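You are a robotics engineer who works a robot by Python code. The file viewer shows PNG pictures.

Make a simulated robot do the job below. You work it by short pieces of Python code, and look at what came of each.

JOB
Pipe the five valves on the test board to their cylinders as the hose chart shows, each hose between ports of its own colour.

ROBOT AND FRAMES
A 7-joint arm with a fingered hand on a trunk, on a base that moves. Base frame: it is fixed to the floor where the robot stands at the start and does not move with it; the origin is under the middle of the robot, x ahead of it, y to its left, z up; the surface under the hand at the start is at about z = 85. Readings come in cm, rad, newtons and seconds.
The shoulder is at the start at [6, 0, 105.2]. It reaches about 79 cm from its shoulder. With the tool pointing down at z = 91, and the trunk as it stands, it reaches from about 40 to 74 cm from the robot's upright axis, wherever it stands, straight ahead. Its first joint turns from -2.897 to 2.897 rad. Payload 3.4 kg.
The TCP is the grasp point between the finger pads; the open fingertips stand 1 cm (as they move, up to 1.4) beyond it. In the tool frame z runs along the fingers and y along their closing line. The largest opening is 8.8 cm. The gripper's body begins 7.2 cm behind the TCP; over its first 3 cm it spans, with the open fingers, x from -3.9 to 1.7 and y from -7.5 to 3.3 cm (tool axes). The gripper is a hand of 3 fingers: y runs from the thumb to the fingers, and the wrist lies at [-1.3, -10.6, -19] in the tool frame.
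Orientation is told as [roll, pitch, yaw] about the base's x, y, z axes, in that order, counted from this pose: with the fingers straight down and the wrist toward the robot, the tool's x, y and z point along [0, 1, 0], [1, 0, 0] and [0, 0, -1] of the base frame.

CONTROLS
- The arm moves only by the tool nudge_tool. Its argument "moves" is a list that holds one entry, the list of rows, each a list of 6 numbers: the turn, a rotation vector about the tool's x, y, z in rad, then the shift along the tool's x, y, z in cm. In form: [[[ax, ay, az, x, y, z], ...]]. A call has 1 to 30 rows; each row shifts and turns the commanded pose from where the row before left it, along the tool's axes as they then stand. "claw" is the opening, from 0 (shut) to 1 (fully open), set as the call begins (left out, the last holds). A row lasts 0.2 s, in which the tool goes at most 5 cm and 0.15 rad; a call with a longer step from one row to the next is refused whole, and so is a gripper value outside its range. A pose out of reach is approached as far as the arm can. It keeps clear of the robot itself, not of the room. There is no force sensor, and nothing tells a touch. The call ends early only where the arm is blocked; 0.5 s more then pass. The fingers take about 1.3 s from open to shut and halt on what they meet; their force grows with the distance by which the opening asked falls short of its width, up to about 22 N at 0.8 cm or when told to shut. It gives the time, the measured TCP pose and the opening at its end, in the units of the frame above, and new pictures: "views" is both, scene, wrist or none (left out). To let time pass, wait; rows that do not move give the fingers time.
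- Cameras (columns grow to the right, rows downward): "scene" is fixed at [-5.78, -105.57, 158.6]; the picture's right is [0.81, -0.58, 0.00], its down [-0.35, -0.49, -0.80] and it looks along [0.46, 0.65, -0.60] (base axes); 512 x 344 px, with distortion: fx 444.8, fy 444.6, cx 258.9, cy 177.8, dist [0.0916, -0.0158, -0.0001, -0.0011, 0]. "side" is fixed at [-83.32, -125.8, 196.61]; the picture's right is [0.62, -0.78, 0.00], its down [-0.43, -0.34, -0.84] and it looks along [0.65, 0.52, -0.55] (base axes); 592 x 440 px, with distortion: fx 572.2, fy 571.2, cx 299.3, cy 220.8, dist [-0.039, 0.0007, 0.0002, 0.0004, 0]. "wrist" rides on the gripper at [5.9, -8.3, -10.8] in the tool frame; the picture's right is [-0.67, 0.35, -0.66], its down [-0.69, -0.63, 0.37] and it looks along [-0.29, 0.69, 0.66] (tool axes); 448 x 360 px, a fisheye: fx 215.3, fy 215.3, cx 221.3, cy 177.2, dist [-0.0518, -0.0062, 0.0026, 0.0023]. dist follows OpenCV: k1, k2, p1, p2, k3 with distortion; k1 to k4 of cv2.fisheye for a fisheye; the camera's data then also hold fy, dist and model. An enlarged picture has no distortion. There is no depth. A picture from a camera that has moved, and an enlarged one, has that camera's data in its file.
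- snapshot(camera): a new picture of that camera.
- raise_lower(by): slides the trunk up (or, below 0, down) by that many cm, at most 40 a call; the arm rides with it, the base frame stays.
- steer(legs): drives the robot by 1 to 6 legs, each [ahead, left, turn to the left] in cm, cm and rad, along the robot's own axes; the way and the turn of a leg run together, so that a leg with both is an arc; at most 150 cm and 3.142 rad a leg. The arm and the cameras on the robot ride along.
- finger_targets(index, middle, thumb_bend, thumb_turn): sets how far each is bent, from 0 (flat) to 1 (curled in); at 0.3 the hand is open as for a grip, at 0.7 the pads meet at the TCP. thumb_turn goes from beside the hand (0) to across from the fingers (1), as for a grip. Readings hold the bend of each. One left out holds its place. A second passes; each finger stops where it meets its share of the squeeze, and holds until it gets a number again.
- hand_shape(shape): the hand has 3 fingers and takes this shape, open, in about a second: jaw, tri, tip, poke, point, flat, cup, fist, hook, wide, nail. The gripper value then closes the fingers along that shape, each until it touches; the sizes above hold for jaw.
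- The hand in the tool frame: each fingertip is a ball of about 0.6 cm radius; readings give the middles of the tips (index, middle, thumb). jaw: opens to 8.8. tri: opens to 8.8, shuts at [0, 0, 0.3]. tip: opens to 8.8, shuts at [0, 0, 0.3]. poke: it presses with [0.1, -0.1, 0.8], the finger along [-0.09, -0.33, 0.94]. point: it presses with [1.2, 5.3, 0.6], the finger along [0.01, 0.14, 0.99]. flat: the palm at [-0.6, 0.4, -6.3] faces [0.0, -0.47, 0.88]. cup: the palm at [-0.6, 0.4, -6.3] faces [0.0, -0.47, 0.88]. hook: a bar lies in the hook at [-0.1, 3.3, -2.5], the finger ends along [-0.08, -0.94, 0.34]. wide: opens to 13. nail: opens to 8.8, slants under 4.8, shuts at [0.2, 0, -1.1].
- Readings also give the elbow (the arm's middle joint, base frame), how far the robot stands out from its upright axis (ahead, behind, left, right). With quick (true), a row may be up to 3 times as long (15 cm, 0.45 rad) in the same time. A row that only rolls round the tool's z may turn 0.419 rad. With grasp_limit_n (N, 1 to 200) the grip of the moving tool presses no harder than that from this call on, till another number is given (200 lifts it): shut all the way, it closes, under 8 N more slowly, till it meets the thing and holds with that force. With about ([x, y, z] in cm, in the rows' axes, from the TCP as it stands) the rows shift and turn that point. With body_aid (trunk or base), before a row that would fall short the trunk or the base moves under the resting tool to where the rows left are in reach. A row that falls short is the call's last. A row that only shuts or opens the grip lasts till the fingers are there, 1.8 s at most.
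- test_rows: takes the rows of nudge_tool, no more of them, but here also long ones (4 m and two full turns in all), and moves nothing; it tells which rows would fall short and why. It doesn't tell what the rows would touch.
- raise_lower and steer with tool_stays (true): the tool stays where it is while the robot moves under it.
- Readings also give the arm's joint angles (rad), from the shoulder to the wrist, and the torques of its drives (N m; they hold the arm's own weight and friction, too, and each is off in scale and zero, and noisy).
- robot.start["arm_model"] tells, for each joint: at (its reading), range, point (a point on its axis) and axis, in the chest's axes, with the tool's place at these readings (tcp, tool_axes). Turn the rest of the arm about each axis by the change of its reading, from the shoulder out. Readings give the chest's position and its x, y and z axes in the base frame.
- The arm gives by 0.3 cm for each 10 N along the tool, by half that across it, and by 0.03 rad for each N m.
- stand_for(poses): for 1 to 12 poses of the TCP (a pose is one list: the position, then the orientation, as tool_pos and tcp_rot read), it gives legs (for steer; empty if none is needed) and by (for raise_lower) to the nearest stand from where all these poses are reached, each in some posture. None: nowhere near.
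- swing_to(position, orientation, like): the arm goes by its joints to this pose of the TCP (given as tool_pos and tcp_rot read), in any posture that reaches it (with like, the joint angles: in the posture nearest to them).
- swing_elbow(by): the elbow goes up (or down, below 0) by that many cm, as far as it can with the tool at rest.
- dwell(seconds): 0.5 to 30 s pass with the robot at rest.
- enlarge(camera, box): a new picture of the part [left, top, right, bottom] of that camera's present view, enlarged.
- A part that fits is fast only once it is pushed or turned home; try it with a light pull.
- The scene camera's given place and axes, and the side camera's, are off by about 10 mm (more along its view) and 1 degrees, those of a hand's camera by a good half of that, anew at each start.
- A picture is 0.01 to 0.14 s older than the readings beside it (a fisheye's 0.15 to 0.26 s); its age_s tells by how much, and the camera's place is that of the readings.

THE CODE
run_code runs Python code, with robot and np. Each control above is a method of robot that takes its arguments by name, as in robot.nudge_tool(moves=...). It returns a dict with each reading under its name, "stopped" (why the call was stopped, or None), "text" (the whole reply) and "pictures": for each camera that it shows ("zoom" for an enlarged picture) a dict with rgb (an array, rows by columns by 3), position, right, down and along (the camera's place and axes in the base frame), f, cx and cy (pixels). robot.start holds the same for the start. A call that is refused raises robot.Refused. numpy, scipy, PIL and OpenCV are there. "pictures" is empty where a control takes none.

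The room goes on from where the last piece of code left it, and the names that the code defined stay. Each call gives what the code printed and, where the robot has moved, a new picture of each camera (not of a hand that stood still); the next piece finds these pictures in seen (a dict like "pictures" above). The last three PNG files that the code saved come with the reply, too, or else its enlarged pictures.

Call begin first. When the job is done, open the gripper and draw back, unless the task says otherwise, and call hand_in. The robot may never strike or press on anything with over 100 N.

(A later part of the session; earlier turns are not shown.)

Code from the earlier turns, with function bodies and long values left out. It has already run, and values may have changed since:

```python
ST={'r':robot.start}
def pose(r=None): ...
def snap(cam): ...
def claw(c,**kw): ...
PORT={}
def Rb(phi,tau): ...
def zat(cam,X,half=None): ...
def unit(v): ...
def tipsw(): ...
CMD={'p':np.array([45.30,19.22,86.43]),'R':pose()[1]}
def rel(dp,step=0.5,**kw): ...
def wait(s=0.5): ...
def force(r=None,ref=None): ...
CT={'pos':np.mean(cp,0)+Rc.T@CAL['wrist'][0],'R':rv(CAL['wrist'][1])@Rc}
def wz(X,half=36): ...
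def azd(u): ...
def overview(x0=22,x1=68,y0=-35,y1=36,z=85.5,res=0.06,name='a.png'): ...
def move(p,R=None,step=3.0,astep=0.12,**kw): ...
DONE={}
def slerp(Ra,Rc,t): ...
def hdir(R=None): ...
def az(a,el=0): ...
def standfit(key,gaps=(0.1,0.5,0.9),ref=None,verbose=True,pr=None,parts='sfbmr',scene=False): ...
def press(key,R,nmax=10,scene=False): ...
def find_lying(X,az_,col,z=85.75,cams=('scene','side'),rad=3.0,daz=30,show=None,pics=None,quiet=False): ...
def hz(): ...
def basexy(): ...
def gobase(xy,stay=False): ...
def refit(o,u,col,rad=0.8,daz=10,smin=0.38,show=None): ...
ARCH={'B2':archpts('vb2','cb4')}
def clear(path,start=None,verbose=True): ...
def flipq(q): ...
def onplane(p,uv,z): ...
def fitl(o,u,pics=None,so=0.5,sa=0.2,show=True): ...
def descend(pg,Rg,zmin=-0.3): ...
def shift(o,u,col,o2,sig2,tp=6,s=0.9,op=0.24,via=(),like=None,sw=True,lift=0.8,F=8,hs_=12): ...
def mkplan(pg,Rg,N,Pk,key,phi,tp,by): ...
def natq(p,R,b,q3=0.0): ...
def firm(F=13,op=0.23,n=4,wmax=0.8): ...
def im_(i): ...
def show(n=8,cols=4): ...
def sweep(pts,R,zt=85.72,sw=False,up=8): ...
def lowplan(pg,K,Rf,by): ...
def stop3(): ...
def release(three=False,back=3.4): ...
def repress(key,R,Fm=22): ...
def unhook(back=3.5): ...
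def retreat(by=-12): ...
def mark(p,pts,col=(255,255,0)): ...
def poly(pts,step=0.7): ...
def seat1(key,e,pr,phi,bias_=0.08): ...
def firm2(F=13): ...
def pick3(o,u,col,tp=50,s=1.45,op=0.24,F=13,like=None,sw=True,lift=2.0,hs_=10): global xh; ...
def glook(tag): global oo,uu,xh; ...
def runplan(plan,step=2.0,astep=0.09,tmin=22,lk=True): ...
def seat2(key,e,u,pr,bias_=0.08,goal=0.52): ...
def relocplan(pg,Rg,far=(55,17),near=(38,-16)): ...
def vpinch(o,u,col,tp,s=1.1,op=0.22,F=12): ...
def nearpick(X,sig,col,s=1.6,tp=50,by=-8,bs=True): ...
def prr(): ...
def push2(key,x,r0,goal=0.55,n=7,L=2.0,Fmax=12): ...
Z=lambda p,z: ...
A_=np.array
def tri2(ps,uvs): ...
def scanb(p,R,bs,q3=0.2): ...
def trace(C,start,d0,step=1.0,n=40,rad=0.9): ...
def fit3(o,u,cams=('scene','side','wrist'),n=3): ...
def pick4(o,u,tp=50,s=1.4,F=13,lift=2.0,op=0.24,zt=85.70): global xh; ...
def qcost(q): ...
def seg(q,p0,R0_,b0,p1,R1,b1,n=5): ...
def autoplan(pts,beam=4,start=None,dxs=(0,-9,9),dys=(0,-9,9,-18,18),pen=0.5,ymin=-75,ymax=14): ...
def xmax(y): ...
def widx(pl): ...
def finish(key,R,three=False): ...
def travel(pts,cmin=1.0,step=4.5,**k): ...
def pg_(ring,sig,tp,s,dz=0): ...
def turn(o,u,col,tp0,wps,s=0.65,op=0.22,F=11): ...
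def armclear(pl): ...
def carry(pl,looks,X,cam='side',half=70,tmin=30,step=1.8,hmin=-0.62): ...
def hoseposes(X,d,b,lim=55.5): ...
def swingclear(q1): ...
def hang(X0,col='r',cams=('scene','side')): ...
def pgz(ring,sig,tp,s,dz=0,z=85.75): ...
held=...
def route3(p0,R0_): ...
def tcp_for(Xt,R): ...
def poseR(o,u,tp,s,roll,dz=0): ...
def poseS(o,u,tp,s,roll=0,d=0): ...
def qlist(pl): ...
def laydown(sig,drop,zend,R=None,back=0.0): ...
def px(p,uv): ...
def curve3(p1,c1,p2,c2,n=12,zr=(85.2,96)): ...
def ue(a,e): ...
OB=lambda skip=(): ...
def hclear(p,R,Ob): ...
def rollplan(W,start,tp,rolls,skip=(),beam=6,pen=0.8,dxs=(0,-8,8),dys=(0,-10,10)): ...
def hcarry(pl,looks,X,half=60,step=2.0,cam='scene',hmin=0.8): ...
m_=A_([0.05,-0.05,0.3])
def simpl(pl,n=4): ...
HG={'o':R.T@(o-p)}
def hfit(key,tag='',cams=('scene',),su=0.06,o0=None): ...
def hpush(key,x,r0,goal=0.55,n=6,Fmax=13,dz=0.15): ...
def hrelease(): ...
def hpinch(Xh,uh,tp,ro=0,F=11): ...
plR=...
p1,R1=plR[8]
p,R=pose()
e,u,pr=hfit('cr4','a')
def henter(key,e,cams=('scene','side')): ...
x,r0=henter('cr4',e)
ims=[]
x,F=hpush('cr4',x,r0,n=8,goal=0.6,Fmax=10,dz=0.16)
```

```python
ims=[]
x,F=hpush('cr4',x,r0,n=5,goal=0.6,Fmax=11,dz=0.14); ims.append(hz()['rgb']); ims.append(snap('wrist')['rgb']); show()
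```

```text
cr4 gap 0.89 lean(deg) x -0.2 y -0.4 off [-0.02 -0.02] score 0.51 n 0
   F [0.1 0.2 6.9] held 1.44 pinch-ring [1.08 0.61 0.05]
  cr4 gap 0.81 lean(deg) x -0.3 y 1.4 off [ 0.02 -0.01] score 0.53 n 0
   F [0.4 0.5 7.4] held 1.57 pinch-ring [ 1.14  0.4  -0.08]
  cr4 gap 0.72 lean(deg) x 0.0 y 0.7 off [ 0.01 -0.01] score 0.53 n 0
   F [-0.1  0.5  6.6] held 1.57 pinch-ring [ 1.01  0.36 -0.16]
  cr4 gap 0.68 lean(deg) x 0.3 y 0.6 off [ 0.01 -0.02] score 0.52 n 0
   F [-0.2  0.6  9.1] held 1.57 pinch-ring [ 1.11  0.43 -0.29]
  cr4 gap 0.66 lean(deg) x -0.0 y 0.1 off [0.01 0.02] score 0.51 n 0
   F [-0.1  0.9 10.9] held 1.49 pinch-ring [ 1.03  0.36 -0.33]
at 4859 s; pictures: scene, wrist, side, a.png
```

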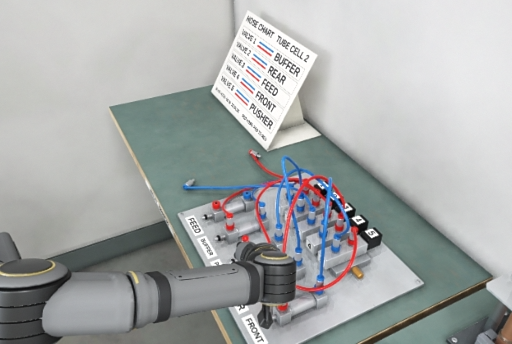

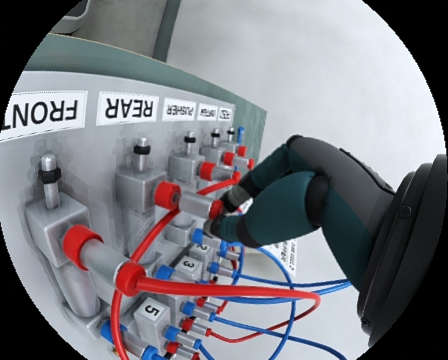

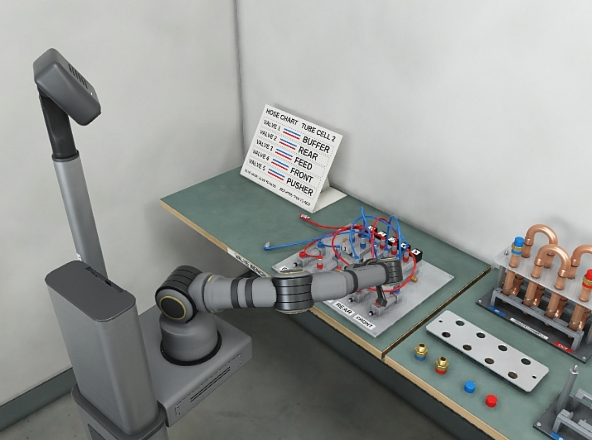

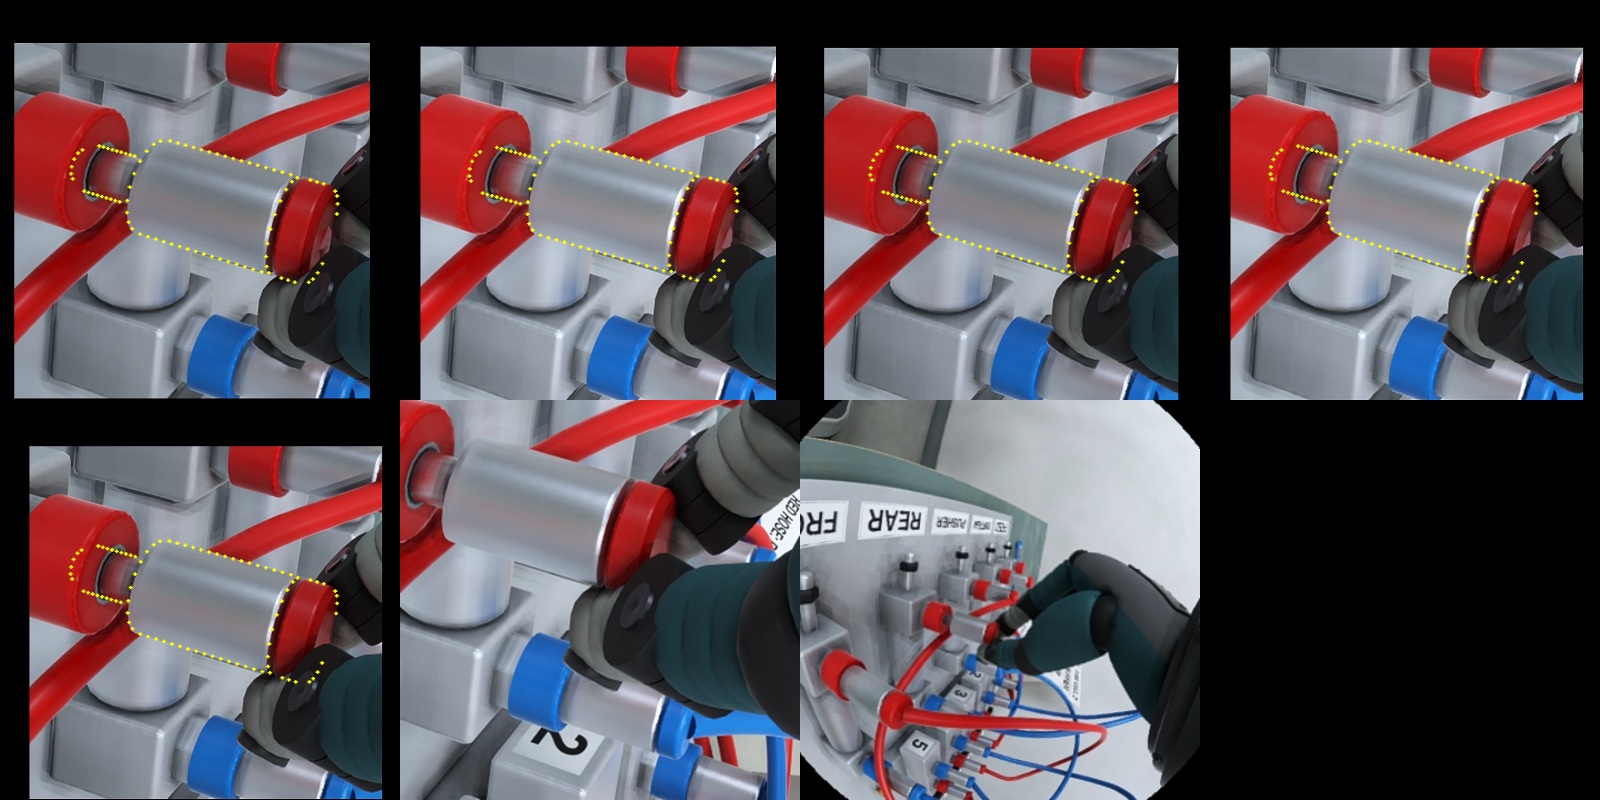

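```python
ims=[]
rel([0,0,0.4],step=0.2); claw(0.25); rel([0,0,1.5],step=0.4); h=hdir(); move(CMD['p']-3.8*h+[0,0,0.3],step=0.8); move(CMD['p']-0.6*h+[0,0,1.2],step=1.2); claw(0.22); wait()
x,im=standfit('cr4',[0.62],scene=False); ims.append(im); ims.append(snap('wrist')['rgb']); ims.append(zat('side',PORT['cr4']+[0,0,3],24)); print(ST['r']['joint angles'],azd(CMD['R'][:,2])); show()
```

```text
cr4 gap 0.74 lean(deg) x 1.8 y -2.5 off [-0.07 -0.07] score 0.53 n 1
[1.381, 1.203, 1.136, 1.386, -0.052, 1.162, -2.744] 18.000000000000007
at 4866 s; pictures: scene, wrist, side, a.png
```

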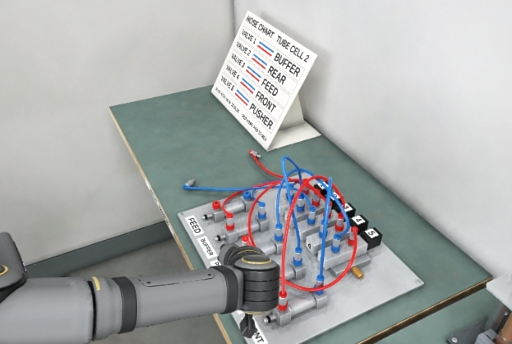

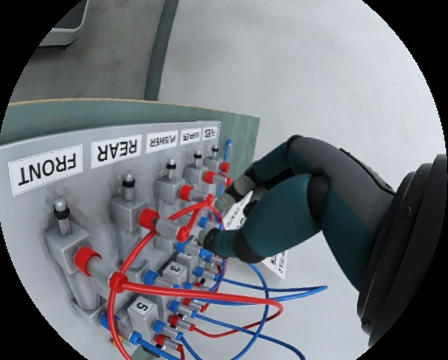

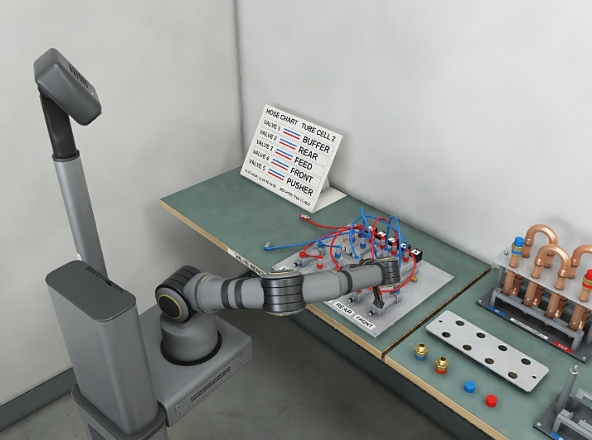

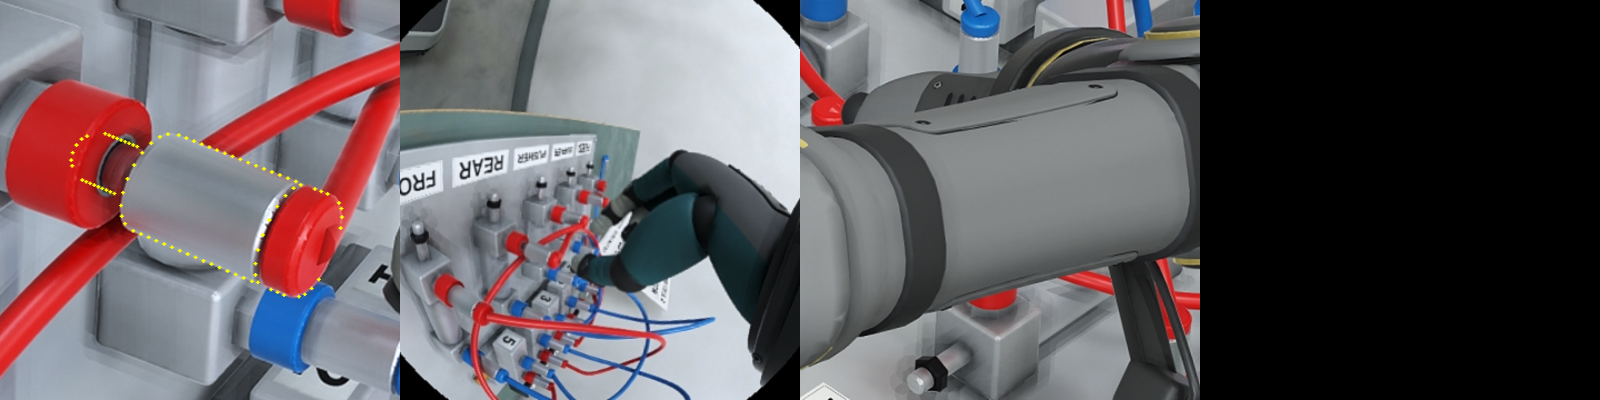

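```python
ims=[]
x=press('cr4',Rb(12,50)); unhook(); wait(); x,im=standfit('cr4',[0.0],scene=False); ims.append(im); print(x); ims.append(snap('wrist')['rgb']); show()
```

```text
cr4 gap 0.78 lean(deg) x 0.8 y -2.6 off [-0.05 -0.07] score 0.61 n 1
  press 0 over 0.51 F [-0.  1. 17.] gap 0.64 lean -1.5 0.5 [0.07, 0.97, 0.34]
  press 1 over 0.42 F [ 1.  1. 19.] gap 0.29 lean 0.3 -0.1 [0.09, 0.77, 0.3]
  press 2 over 0.48 F [ 1.  1. 15.] gap 0.11 lean -0.1 0.3 [0.13, 0.85, 0.38]
  press 3 over 0.59 F [-1.  0. 22.] gap -0.03 lean -0.7 -0.1 [0.1, 0.86, 0.3]
  press 4 over 0.97 F [-2. -1. 29.] gap 0.10 lean -1.4 -0.1 [0.1, 0.86, 0.3]
  press 5 over 1.00 F [-1. -1. 31.] gap 0.13 lean -1.0 -0.2 [0.17, 0.83, 0.46]
  press 6 over 0.88 F [-0. -1. 28.] gap 0.00 lean -1.2 -0.3 [0.02, 0.84, 0.27]
  cr4 gap 0.12 lean(deg) x -0.9 y 0.1 off [-0.07 -0.09] score 0.59 n 1
  cr4 gap -0.03 lean(deg) x -0.1 y 1.4 off [-0.07 -0.12] score 0.53 n 0
[-0.03 -0.    0.02 -0.07 -0.12]
at 4891 s; pictures: scene, wrist, side, a.png
```

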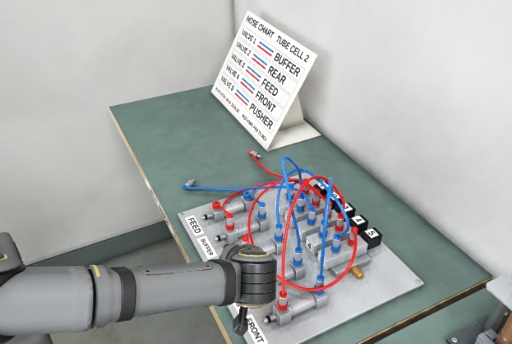

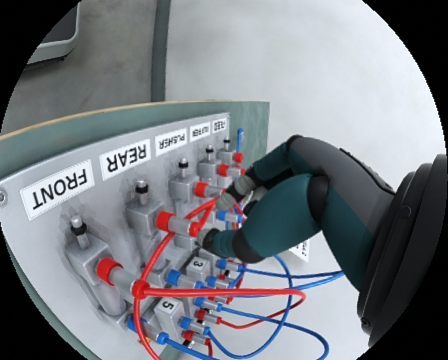

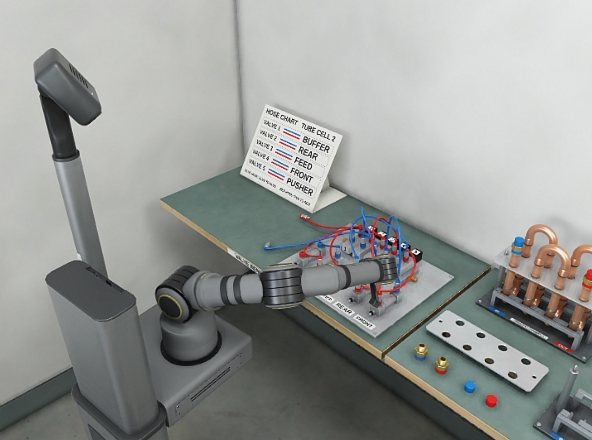

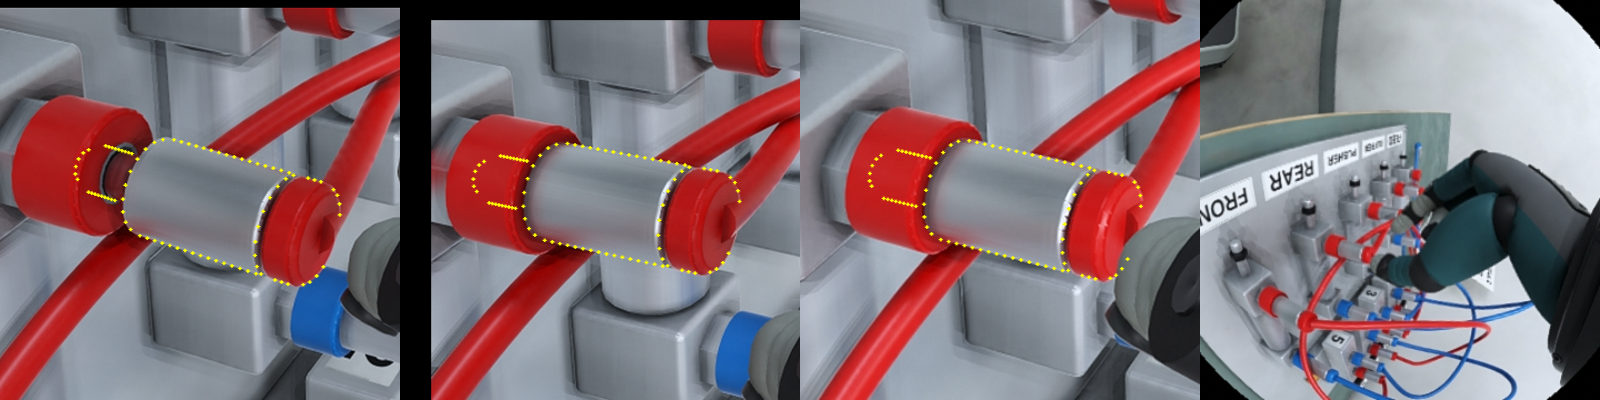

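```python
DONE['cr4']=0.0
rel([-6,0,6],step=3); rel([0,0,8],step=4); gobase((-35,-36)); wait()
overview(x0=22,x1=64,y0=-58,y1=-10,z=85.6,res=0.045)
```

```text
base [-34.76, -36.13, -0.011] None
at 4895 s; pictures: scene, wrist, side, a.png
```

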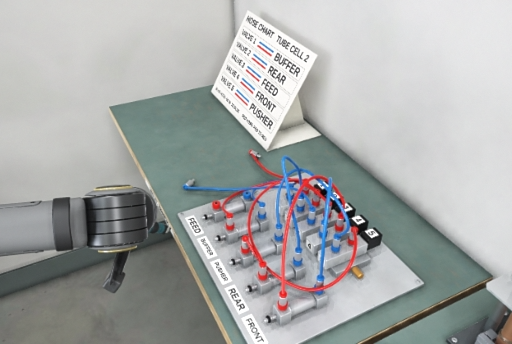

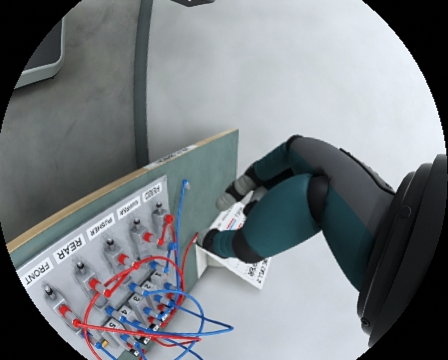

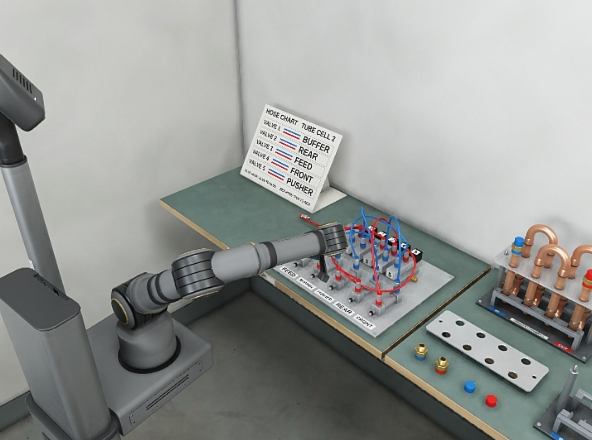

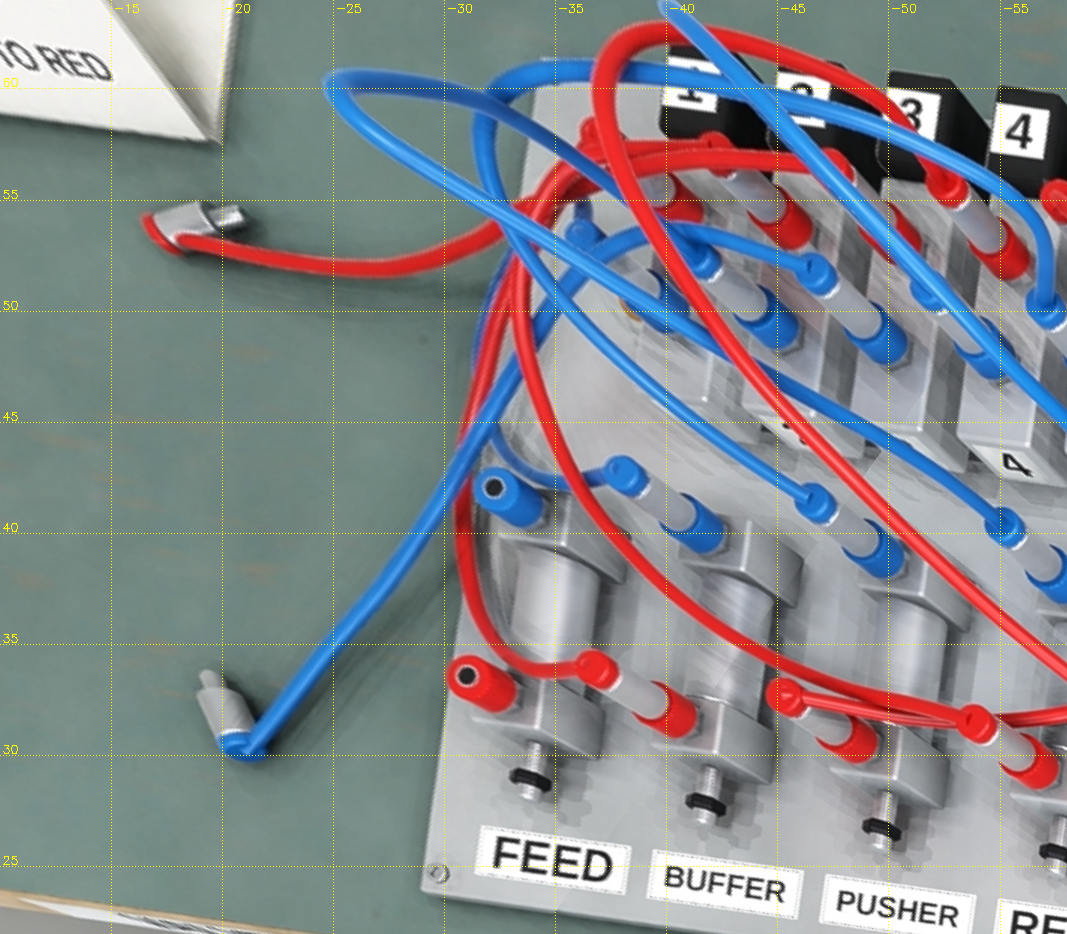

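```python
ims=[]
ARCH['R2']=poly([[49.6,-49.7,94.5],[49,-44,95.5],[45.5,-41,95],[40,-41,93.5],[35,-44,92.5],[30.8,-50,92.5],[27.7,-59.2,93.2]])
ARCH['R5']=poly([[49,-54.3,94.5],[48.8,-44,94.5],[49,-36,91],[50,-28,88],[52.8,-17.5,86]])
o,u=find_lying(A_([31.5,-20.6,85.75]),24,'b',rad=1.5,daz=20,show=ims); rg=o-2.6*u; print(rg)
Xh=np.r_[rg[:2]-2.6*az(128)[:2],86.2]; pg,Rg=poseS(Xh,ue(128,-10),30,0,0); claw(0.17)
pts=[(A_([24,-28,102.]),slerp(CMD['R'],Rg,0.6)),(pg+[0,0,6],Rg),(pg,Rg)]; clear(pts); pl=autoplan(pts,pen=0.4); qlist(pl); armclear(pl)
if runplan(pl[:-1],step=4,astep=0.14,lk=False):
    wait(); vB=wz(Xh,50); a_=zat('scene',Xh,20); b_=zat('side',Xh,20); ims+=[vB,a_,b_]
show()
```

```text
plug [ 32.54 -20.09  85.75] az 24.3 scores 1.9 0.27
[ 30.17 -21.16  85.75]
clear [(0, 15.1, 'tips', 'V1'), (1, 4.3, 'tips', 'B3'), (2, -1.4, 'tips', 'B3')]
plan cost 1.3 q [ 0.68  1.2   0.62  1.12  0.19  0.88 -1.12] [0, (-25.8, -18.1), 2, 3]
[-35. -36.] [ 24. -28. 102.] [ 0.63  0.81  0.86  1.4   0.18  0.75 -1.31] 0.0 0.5
[-26. -18.] [ 24. -28. 102.] [ 1.2   0.73  0.96  1.6   0.25  0.98 -1.68] 0.0 0.3
[-26. -18.] [ 32. -23.  92.] [ 0.69  1.07  0.64  1.15  0.21  0.95 -1.05] 0.0 0.2
[-26. -18.] [ 32. -23.  86.] [ 0.68  1.21  0.62  1.11  0.19  0.88 -1.12] 0.0 0.1
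forearm clear (7.6, 3)
base [-26.01, -18.1, -0.016] None
at 4905 s; pictures: scene, wrist, side, a.png
```

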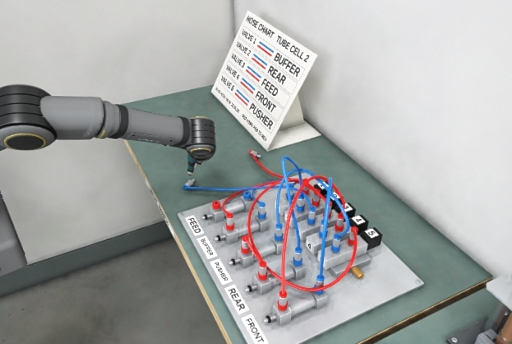

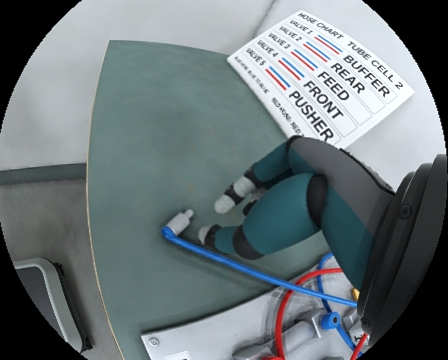

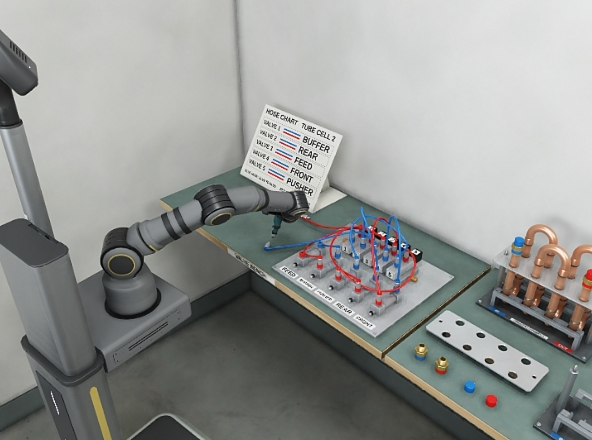

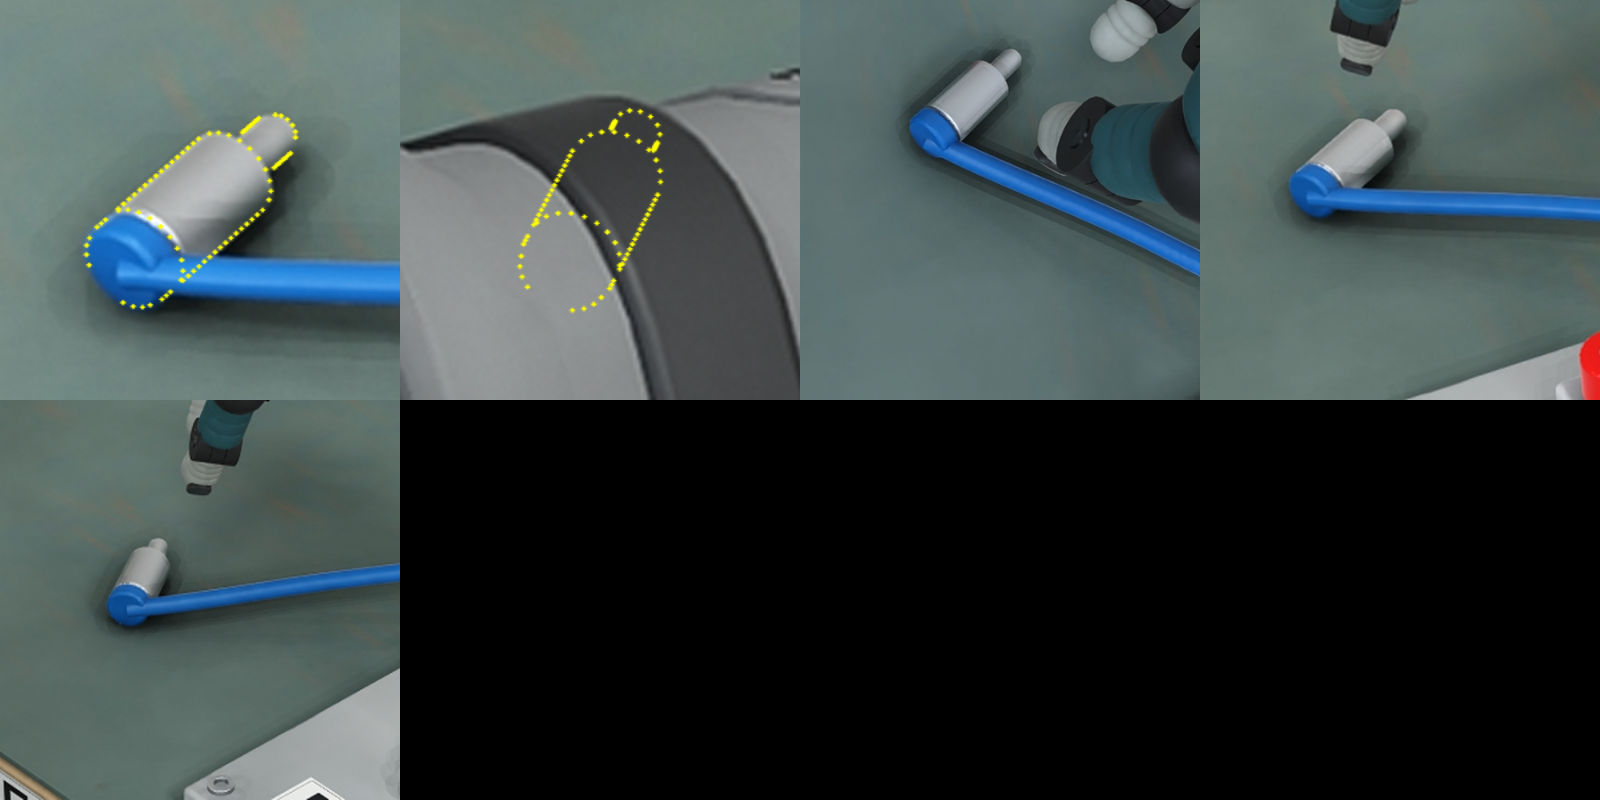

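```python
ims=[]
c=curve3(vB,[(135,148),(200,176),(300,216),(398,260)],a_,[(112,198),(200,203),(300,206),(398,210)],n=9); print(c.round(2))
print(curve3(vB,[(135,148),(200,176),(300,216),(398,260)],b_,[(128,210),(200,199),(300,184),(398,172)],n=9).round(2))
```

```text
[[ 29.88 -21.78  86.12   1.43]
 [ 30.51 -22.47  86.24   0.25]
 [ 31.15 -23.19  86.36   0.19]
 [ 31.83 -23.88  86.44   0.12]
 [ 32.5  -24.58  86.56   0.3 ]
 [ 33.18 -25.27  86.64   0.33]
 [ 33.8  -26.    86.8    0.27]
 [ 34.4  -26.73  86.96   0.22]
 [ 35.03 -27.45  87.08   0.21]]
[[ 29.87 -21.79  86.16   0.32]
 [ 30.49 -22.48  86.28   0.07]
 [ 31.12 -23.2   86.44   0.34]
 [ 31.8  -23.89  86.52   0.29]
 [ 32.46 -24.59  86.64   0.13]
 [ 33.12 -25.29  86.76   0.08]
 [ 33.75 -26.01  86.88   0.37]
 [ 34.38 -26.73  87.     0.16]
 [ 35.01 -27.44  87.12   0.2 ]]
at 4905 s; pictures: none, as the robot has not moved
```

```python
ims=[]
hpinch(A_([31.7,-23.42,86.05]),ue(132,-7),30)
if held()>1.15:
    rel([0,0,2.2],step=0.6); rel([0.6,1.2,2.2],step=0.6); wait(1.0); ims.append(snap('wrist')['rgb']); ims.append(zat('scene',A_([33,-24,88.]),30)); print(held())
show()
```

```text
[[32.86, -22.59, 85.97], [30.89, -24.28, 86.0]]
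held 1.37 [[0.11, 0.81, 0.49], [-0.79, -0.31, -4.6], [-0.14, -0.56, 0.36]]
1.37
at 4916 s; pictures: scene, wrist, side, a.png
```

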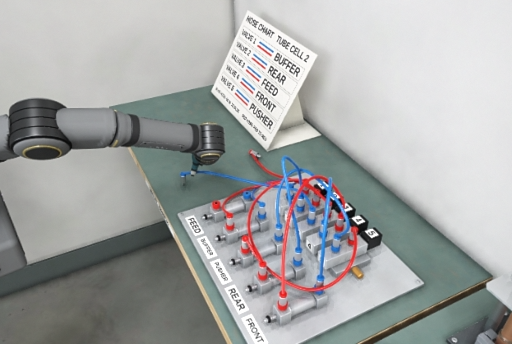

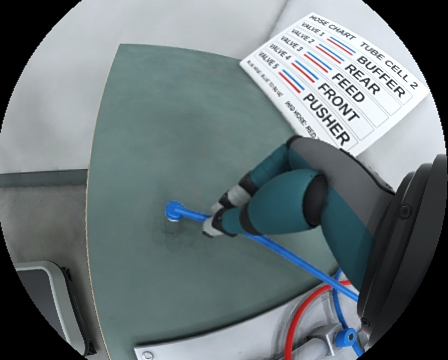

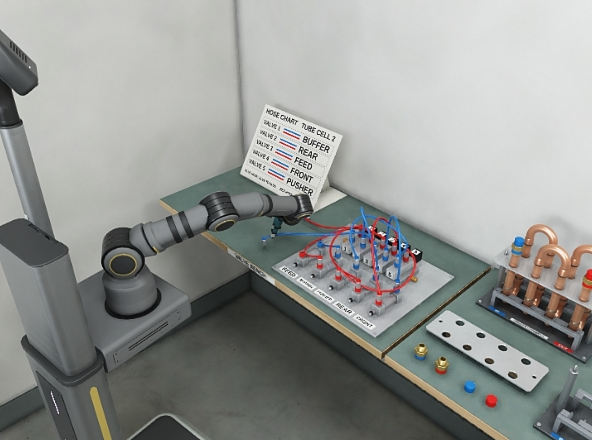

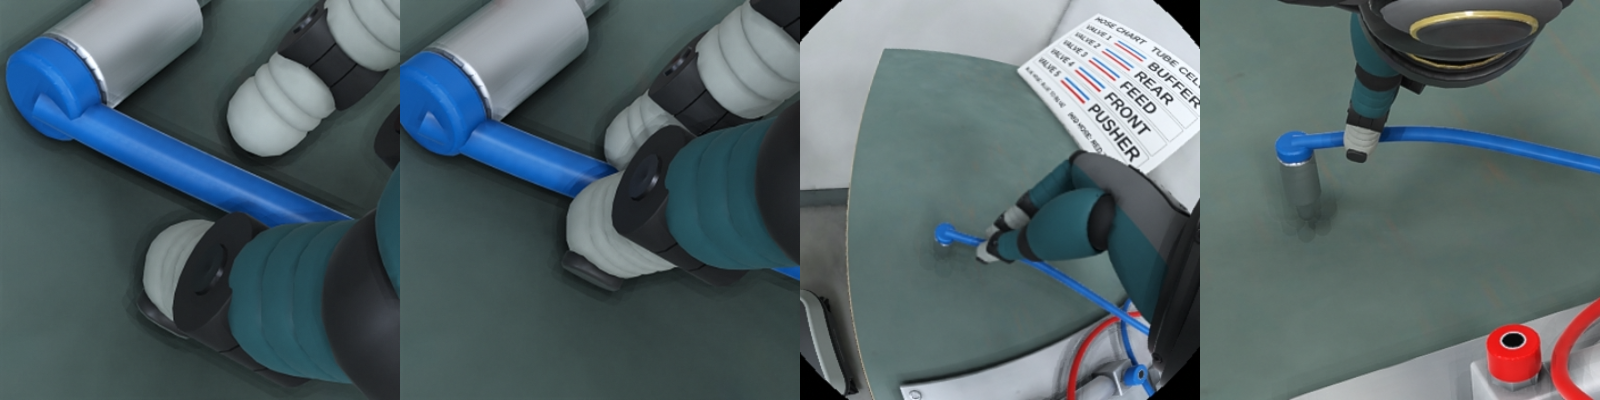

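```python
ims=[]
laydown(120,1.3,3.0); wait(); ims.append(snap('wrist')['rgb']); print(tipsw()[[0,2]],held())
claw(0.15); wait(); ims.append(snap('wrist')['rgb']); rel([0,0,3.5],step=1.2); wait(); ims.append(snap('wrist')['rgb'])
o,u=find_lying(A_([30.8,-20.2,85.75]),120,'b',rad=3,daz=40,show=ims); rg=o-2.6*u; print(rg); show()
```

```text
[[ 34.76 -24.71  86.02]
 [ 33.93 -25.83  86.03]] 1.37
plug [ 28.23 -19.94  85.75] az 150.2 scores 5.5 0.21
[ 30.49 -21.24  85.75]
at 4928 s; pictures: scene, wrist, side, a.png
```

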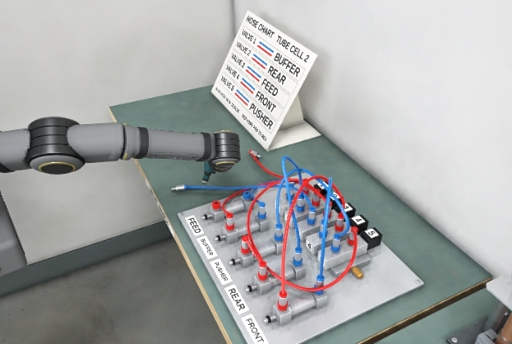

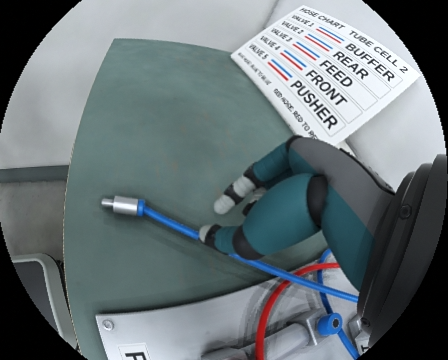

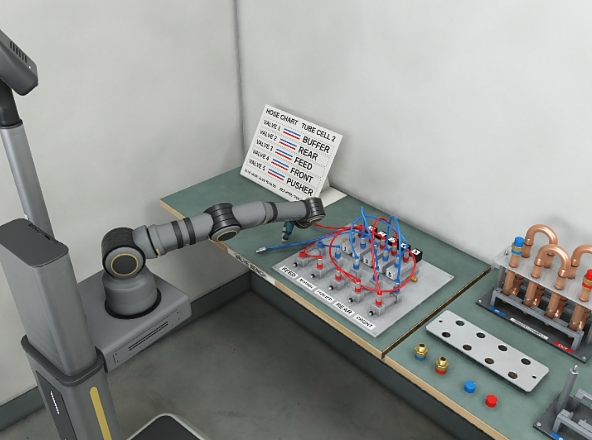

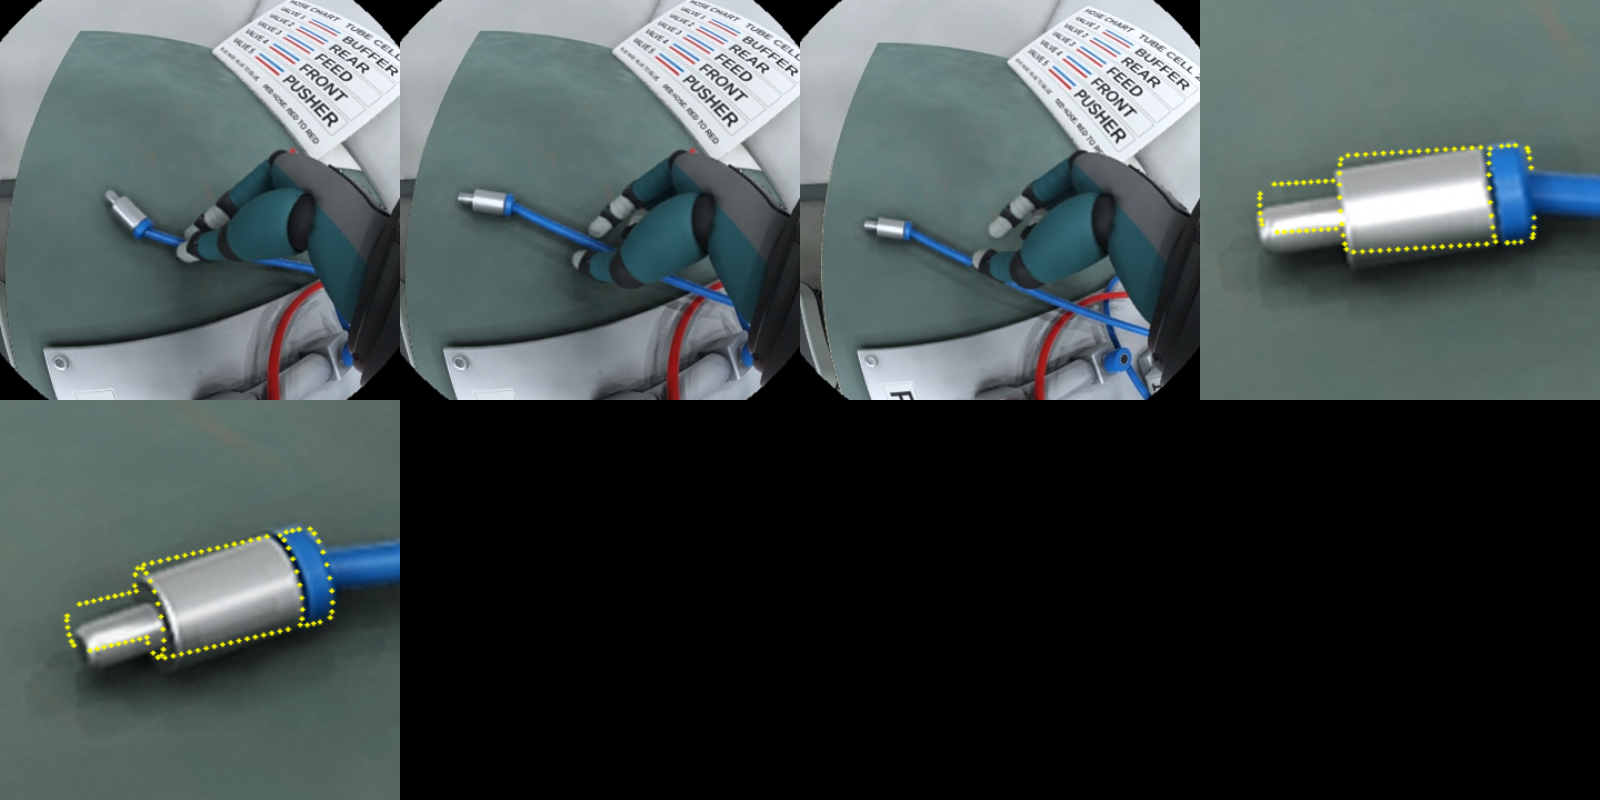

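```python
ims=[]
pg,Rg=poseS(A_([31.2,-22,86.2]),ue(132,-8),40,0,0); move(pg+[0.5,-0.5,4.2],Rg,step=1.5); wait()
o,u,s=fit3(A_([28.3,-20.0,85.8]),unit(az(153)+[0,0,-0.1])); rg=o-2.6*u; print('ring',rg)
vB=wz(rg+[1,-1,0],40); a_=zat('scene',rg+[1,-1,0],14); b_=zat('side',rg+[1,-1,0],14)
mk_=[rg+d*ue(-48,9) for d in (0,1,2,4)]; ims+=[mark(vB,mk_),mark(a_,mk_),mark(b_,mk_)]; show(cols=3)
```

```text
fit3 [ 27.82 -20.5   86.02] [-0.93  0.36 -0.02] az 159 sc 0.42
ring [ 30.24 -21.44  86.07]
at 4930 s; pictures: scene, wrist, side, a.png
```

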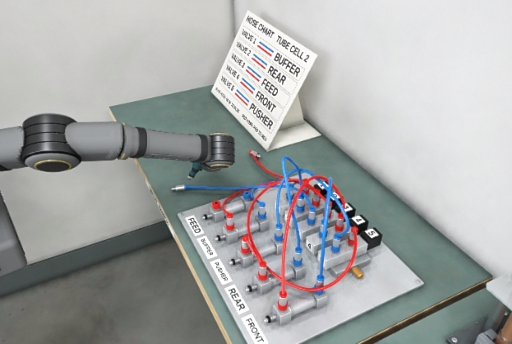

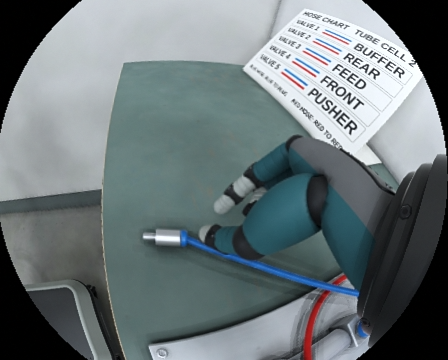

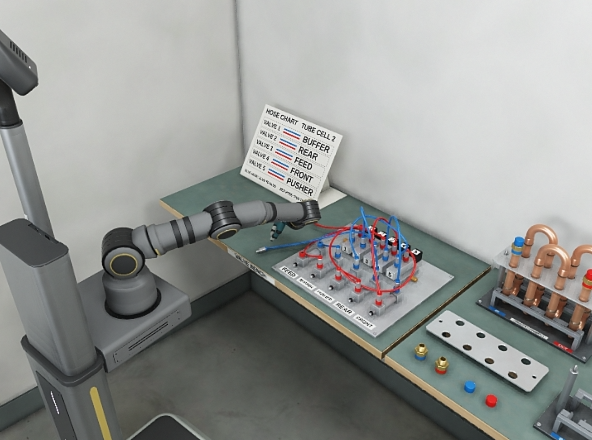

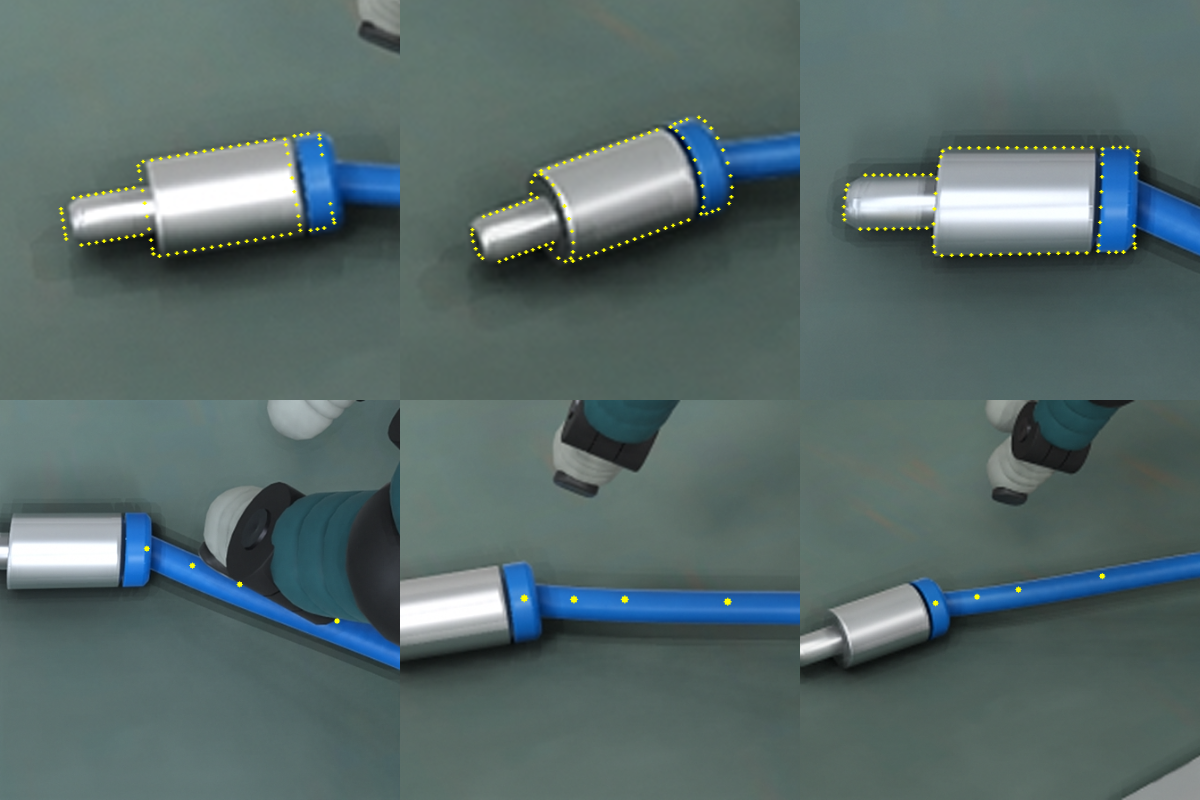

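```python
ims=[]
o2,u2,s2=refit(A_([28.0,-20.35,85.75]),az(158),'b',rad=0.4,daz=6,show=ims); rg=o2-2.6*u2; print('ring',rg)
Xh=np.r_[rg[:2]+1.05*az(-52)[:2],85.92]; print(Xh)
hpinch(Xh,ue(129,-7),42); show()
```

```text
refit [ 27.84 -20.38] az 159.6 sc 0.63
ring [ 30.27 -21.29  85.75]
[ 30.92 -22.11  85.92]
[[31.97, -21.22, 86.0], [30.11, -23.0, 86.02]]
held 1.4 [[0.14, 0.68, 0.4], [-0.75, -0.29, -4.4], [-0.04, -0.72, 0.4]]
at 4936 s; pictures: scene, wrist, side, a.png
```

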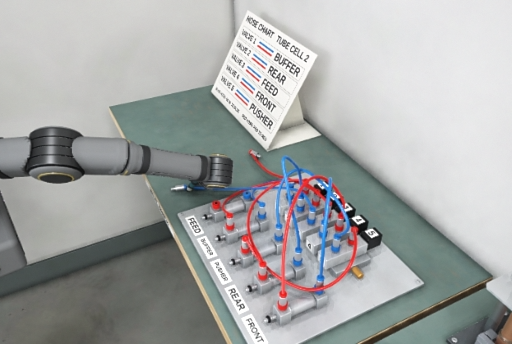

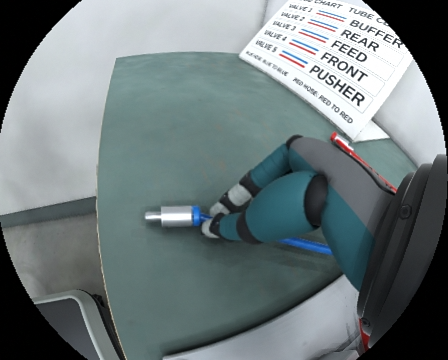

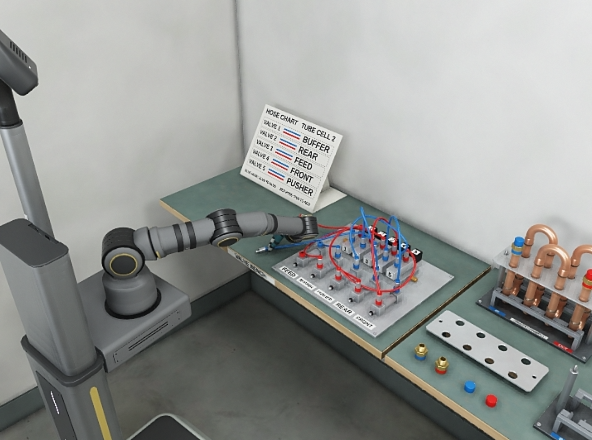

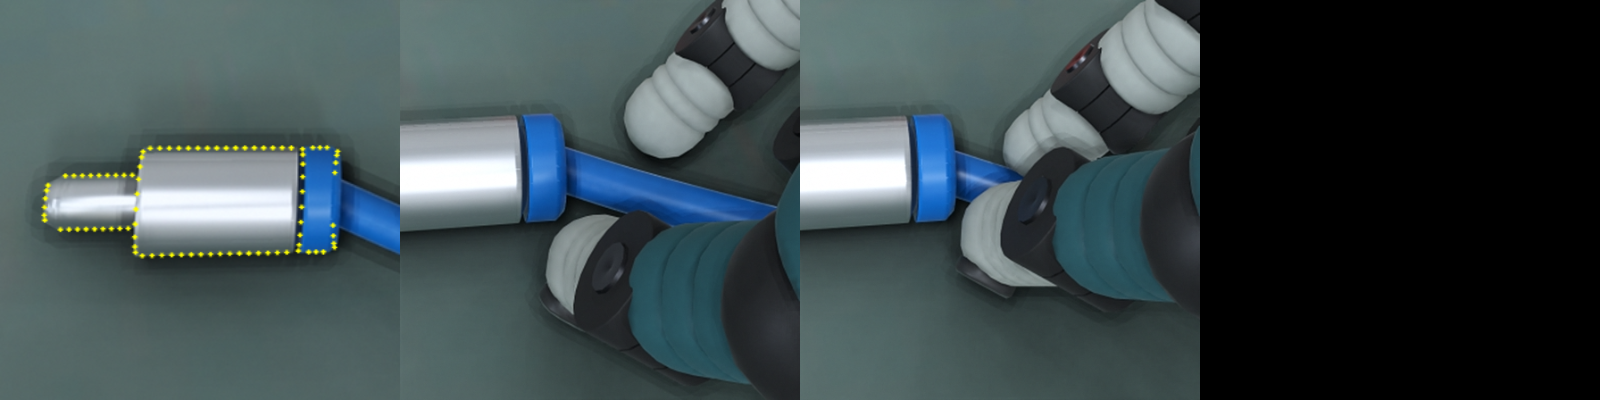

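```python
ims=[]
WR=[([31.6,-23,92],ue(131,-12),[0]),([32,-26,100.5],ue(142,-35),[-30,-15,0]),([35,-32,102.5],ue(165,-62),[-15,0]),([38.4,-36.6,99],ue(186,-86),[0]),([38.9,-37.1,94.5],ue(186,-88),[0])]
plR=rollplan(WR,(CMD['p'],CMD['R'],A_(ST['r']['joint angles']),basexy()),42,[0],skip=('B3',),dxs=(0,-8,8),dys=(0,-14,-24,10),pen=0.4)
if plR:
    qlist(plR); armclear(plR); n_=len(plR)-1
    while plR[n_-1][0] is None: n_-=1
    idx=[i for i,s_ in enumerate(plR[:n_]) if s_[0] is not None]
    hcarry(plR[:-1],idx[1:],[42,-38,98],half=58,step=1.6,hmin=1.1)
show()
```

```text
cost 3.1 [(0, 5.0), (0, 10.0), (0, 11.0), (0, 5.6), (0, 2.4)]
[-26. -18.] [ 32. -23.  92.] [ 0.64  1.23  0.63  0.89  0.23  1.21 -1.01] 0.0 0.1
[-26. -18.] [ 32. -26. 101.] [ 0.72  0.91  0.68  1.1   0.14  1.12 -1.23] 0.0 0.1
[-26. -18.] [ 35. -32. 103.] [ 0.84  0.96  0.81  1.03  0.06  1.09 -1.84] 0.0 0.2
[-26. -32.] [ 35. -32. 103.] [ 0.71  0.78  0.84  1.36  0.08  0.79 -1.64] 0.0 0.2
[-26. -32.] [ 38. -37.  99.] [ 0.93  1.12  1.07  1.29  0.03  0.77 -2.38] 0.0 0.3
[-26. -32.] [ 39. -37.  95.] [ 0.93  1.23  1.05  1.28  0.01  0.7  -2.48] 0.0 0.3
forearm clear (5.3, 5)
1 held 1.40 [0.714, 0.915, 0.67, 1.091, 0.143, 1.126, -1.232]
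2 held 1.40 [0.833, 0.955, 0.796, 1.026, 0.066, 1.096, -1.845]
base [-26.01, -31.99, -0.011] None
4 held 1.40 [0.922, 1.112, 1.058, 1.292, 0.044, 0.764, -2.391]
at 4949 s; pictures: scene, wrist, side, a.png
```

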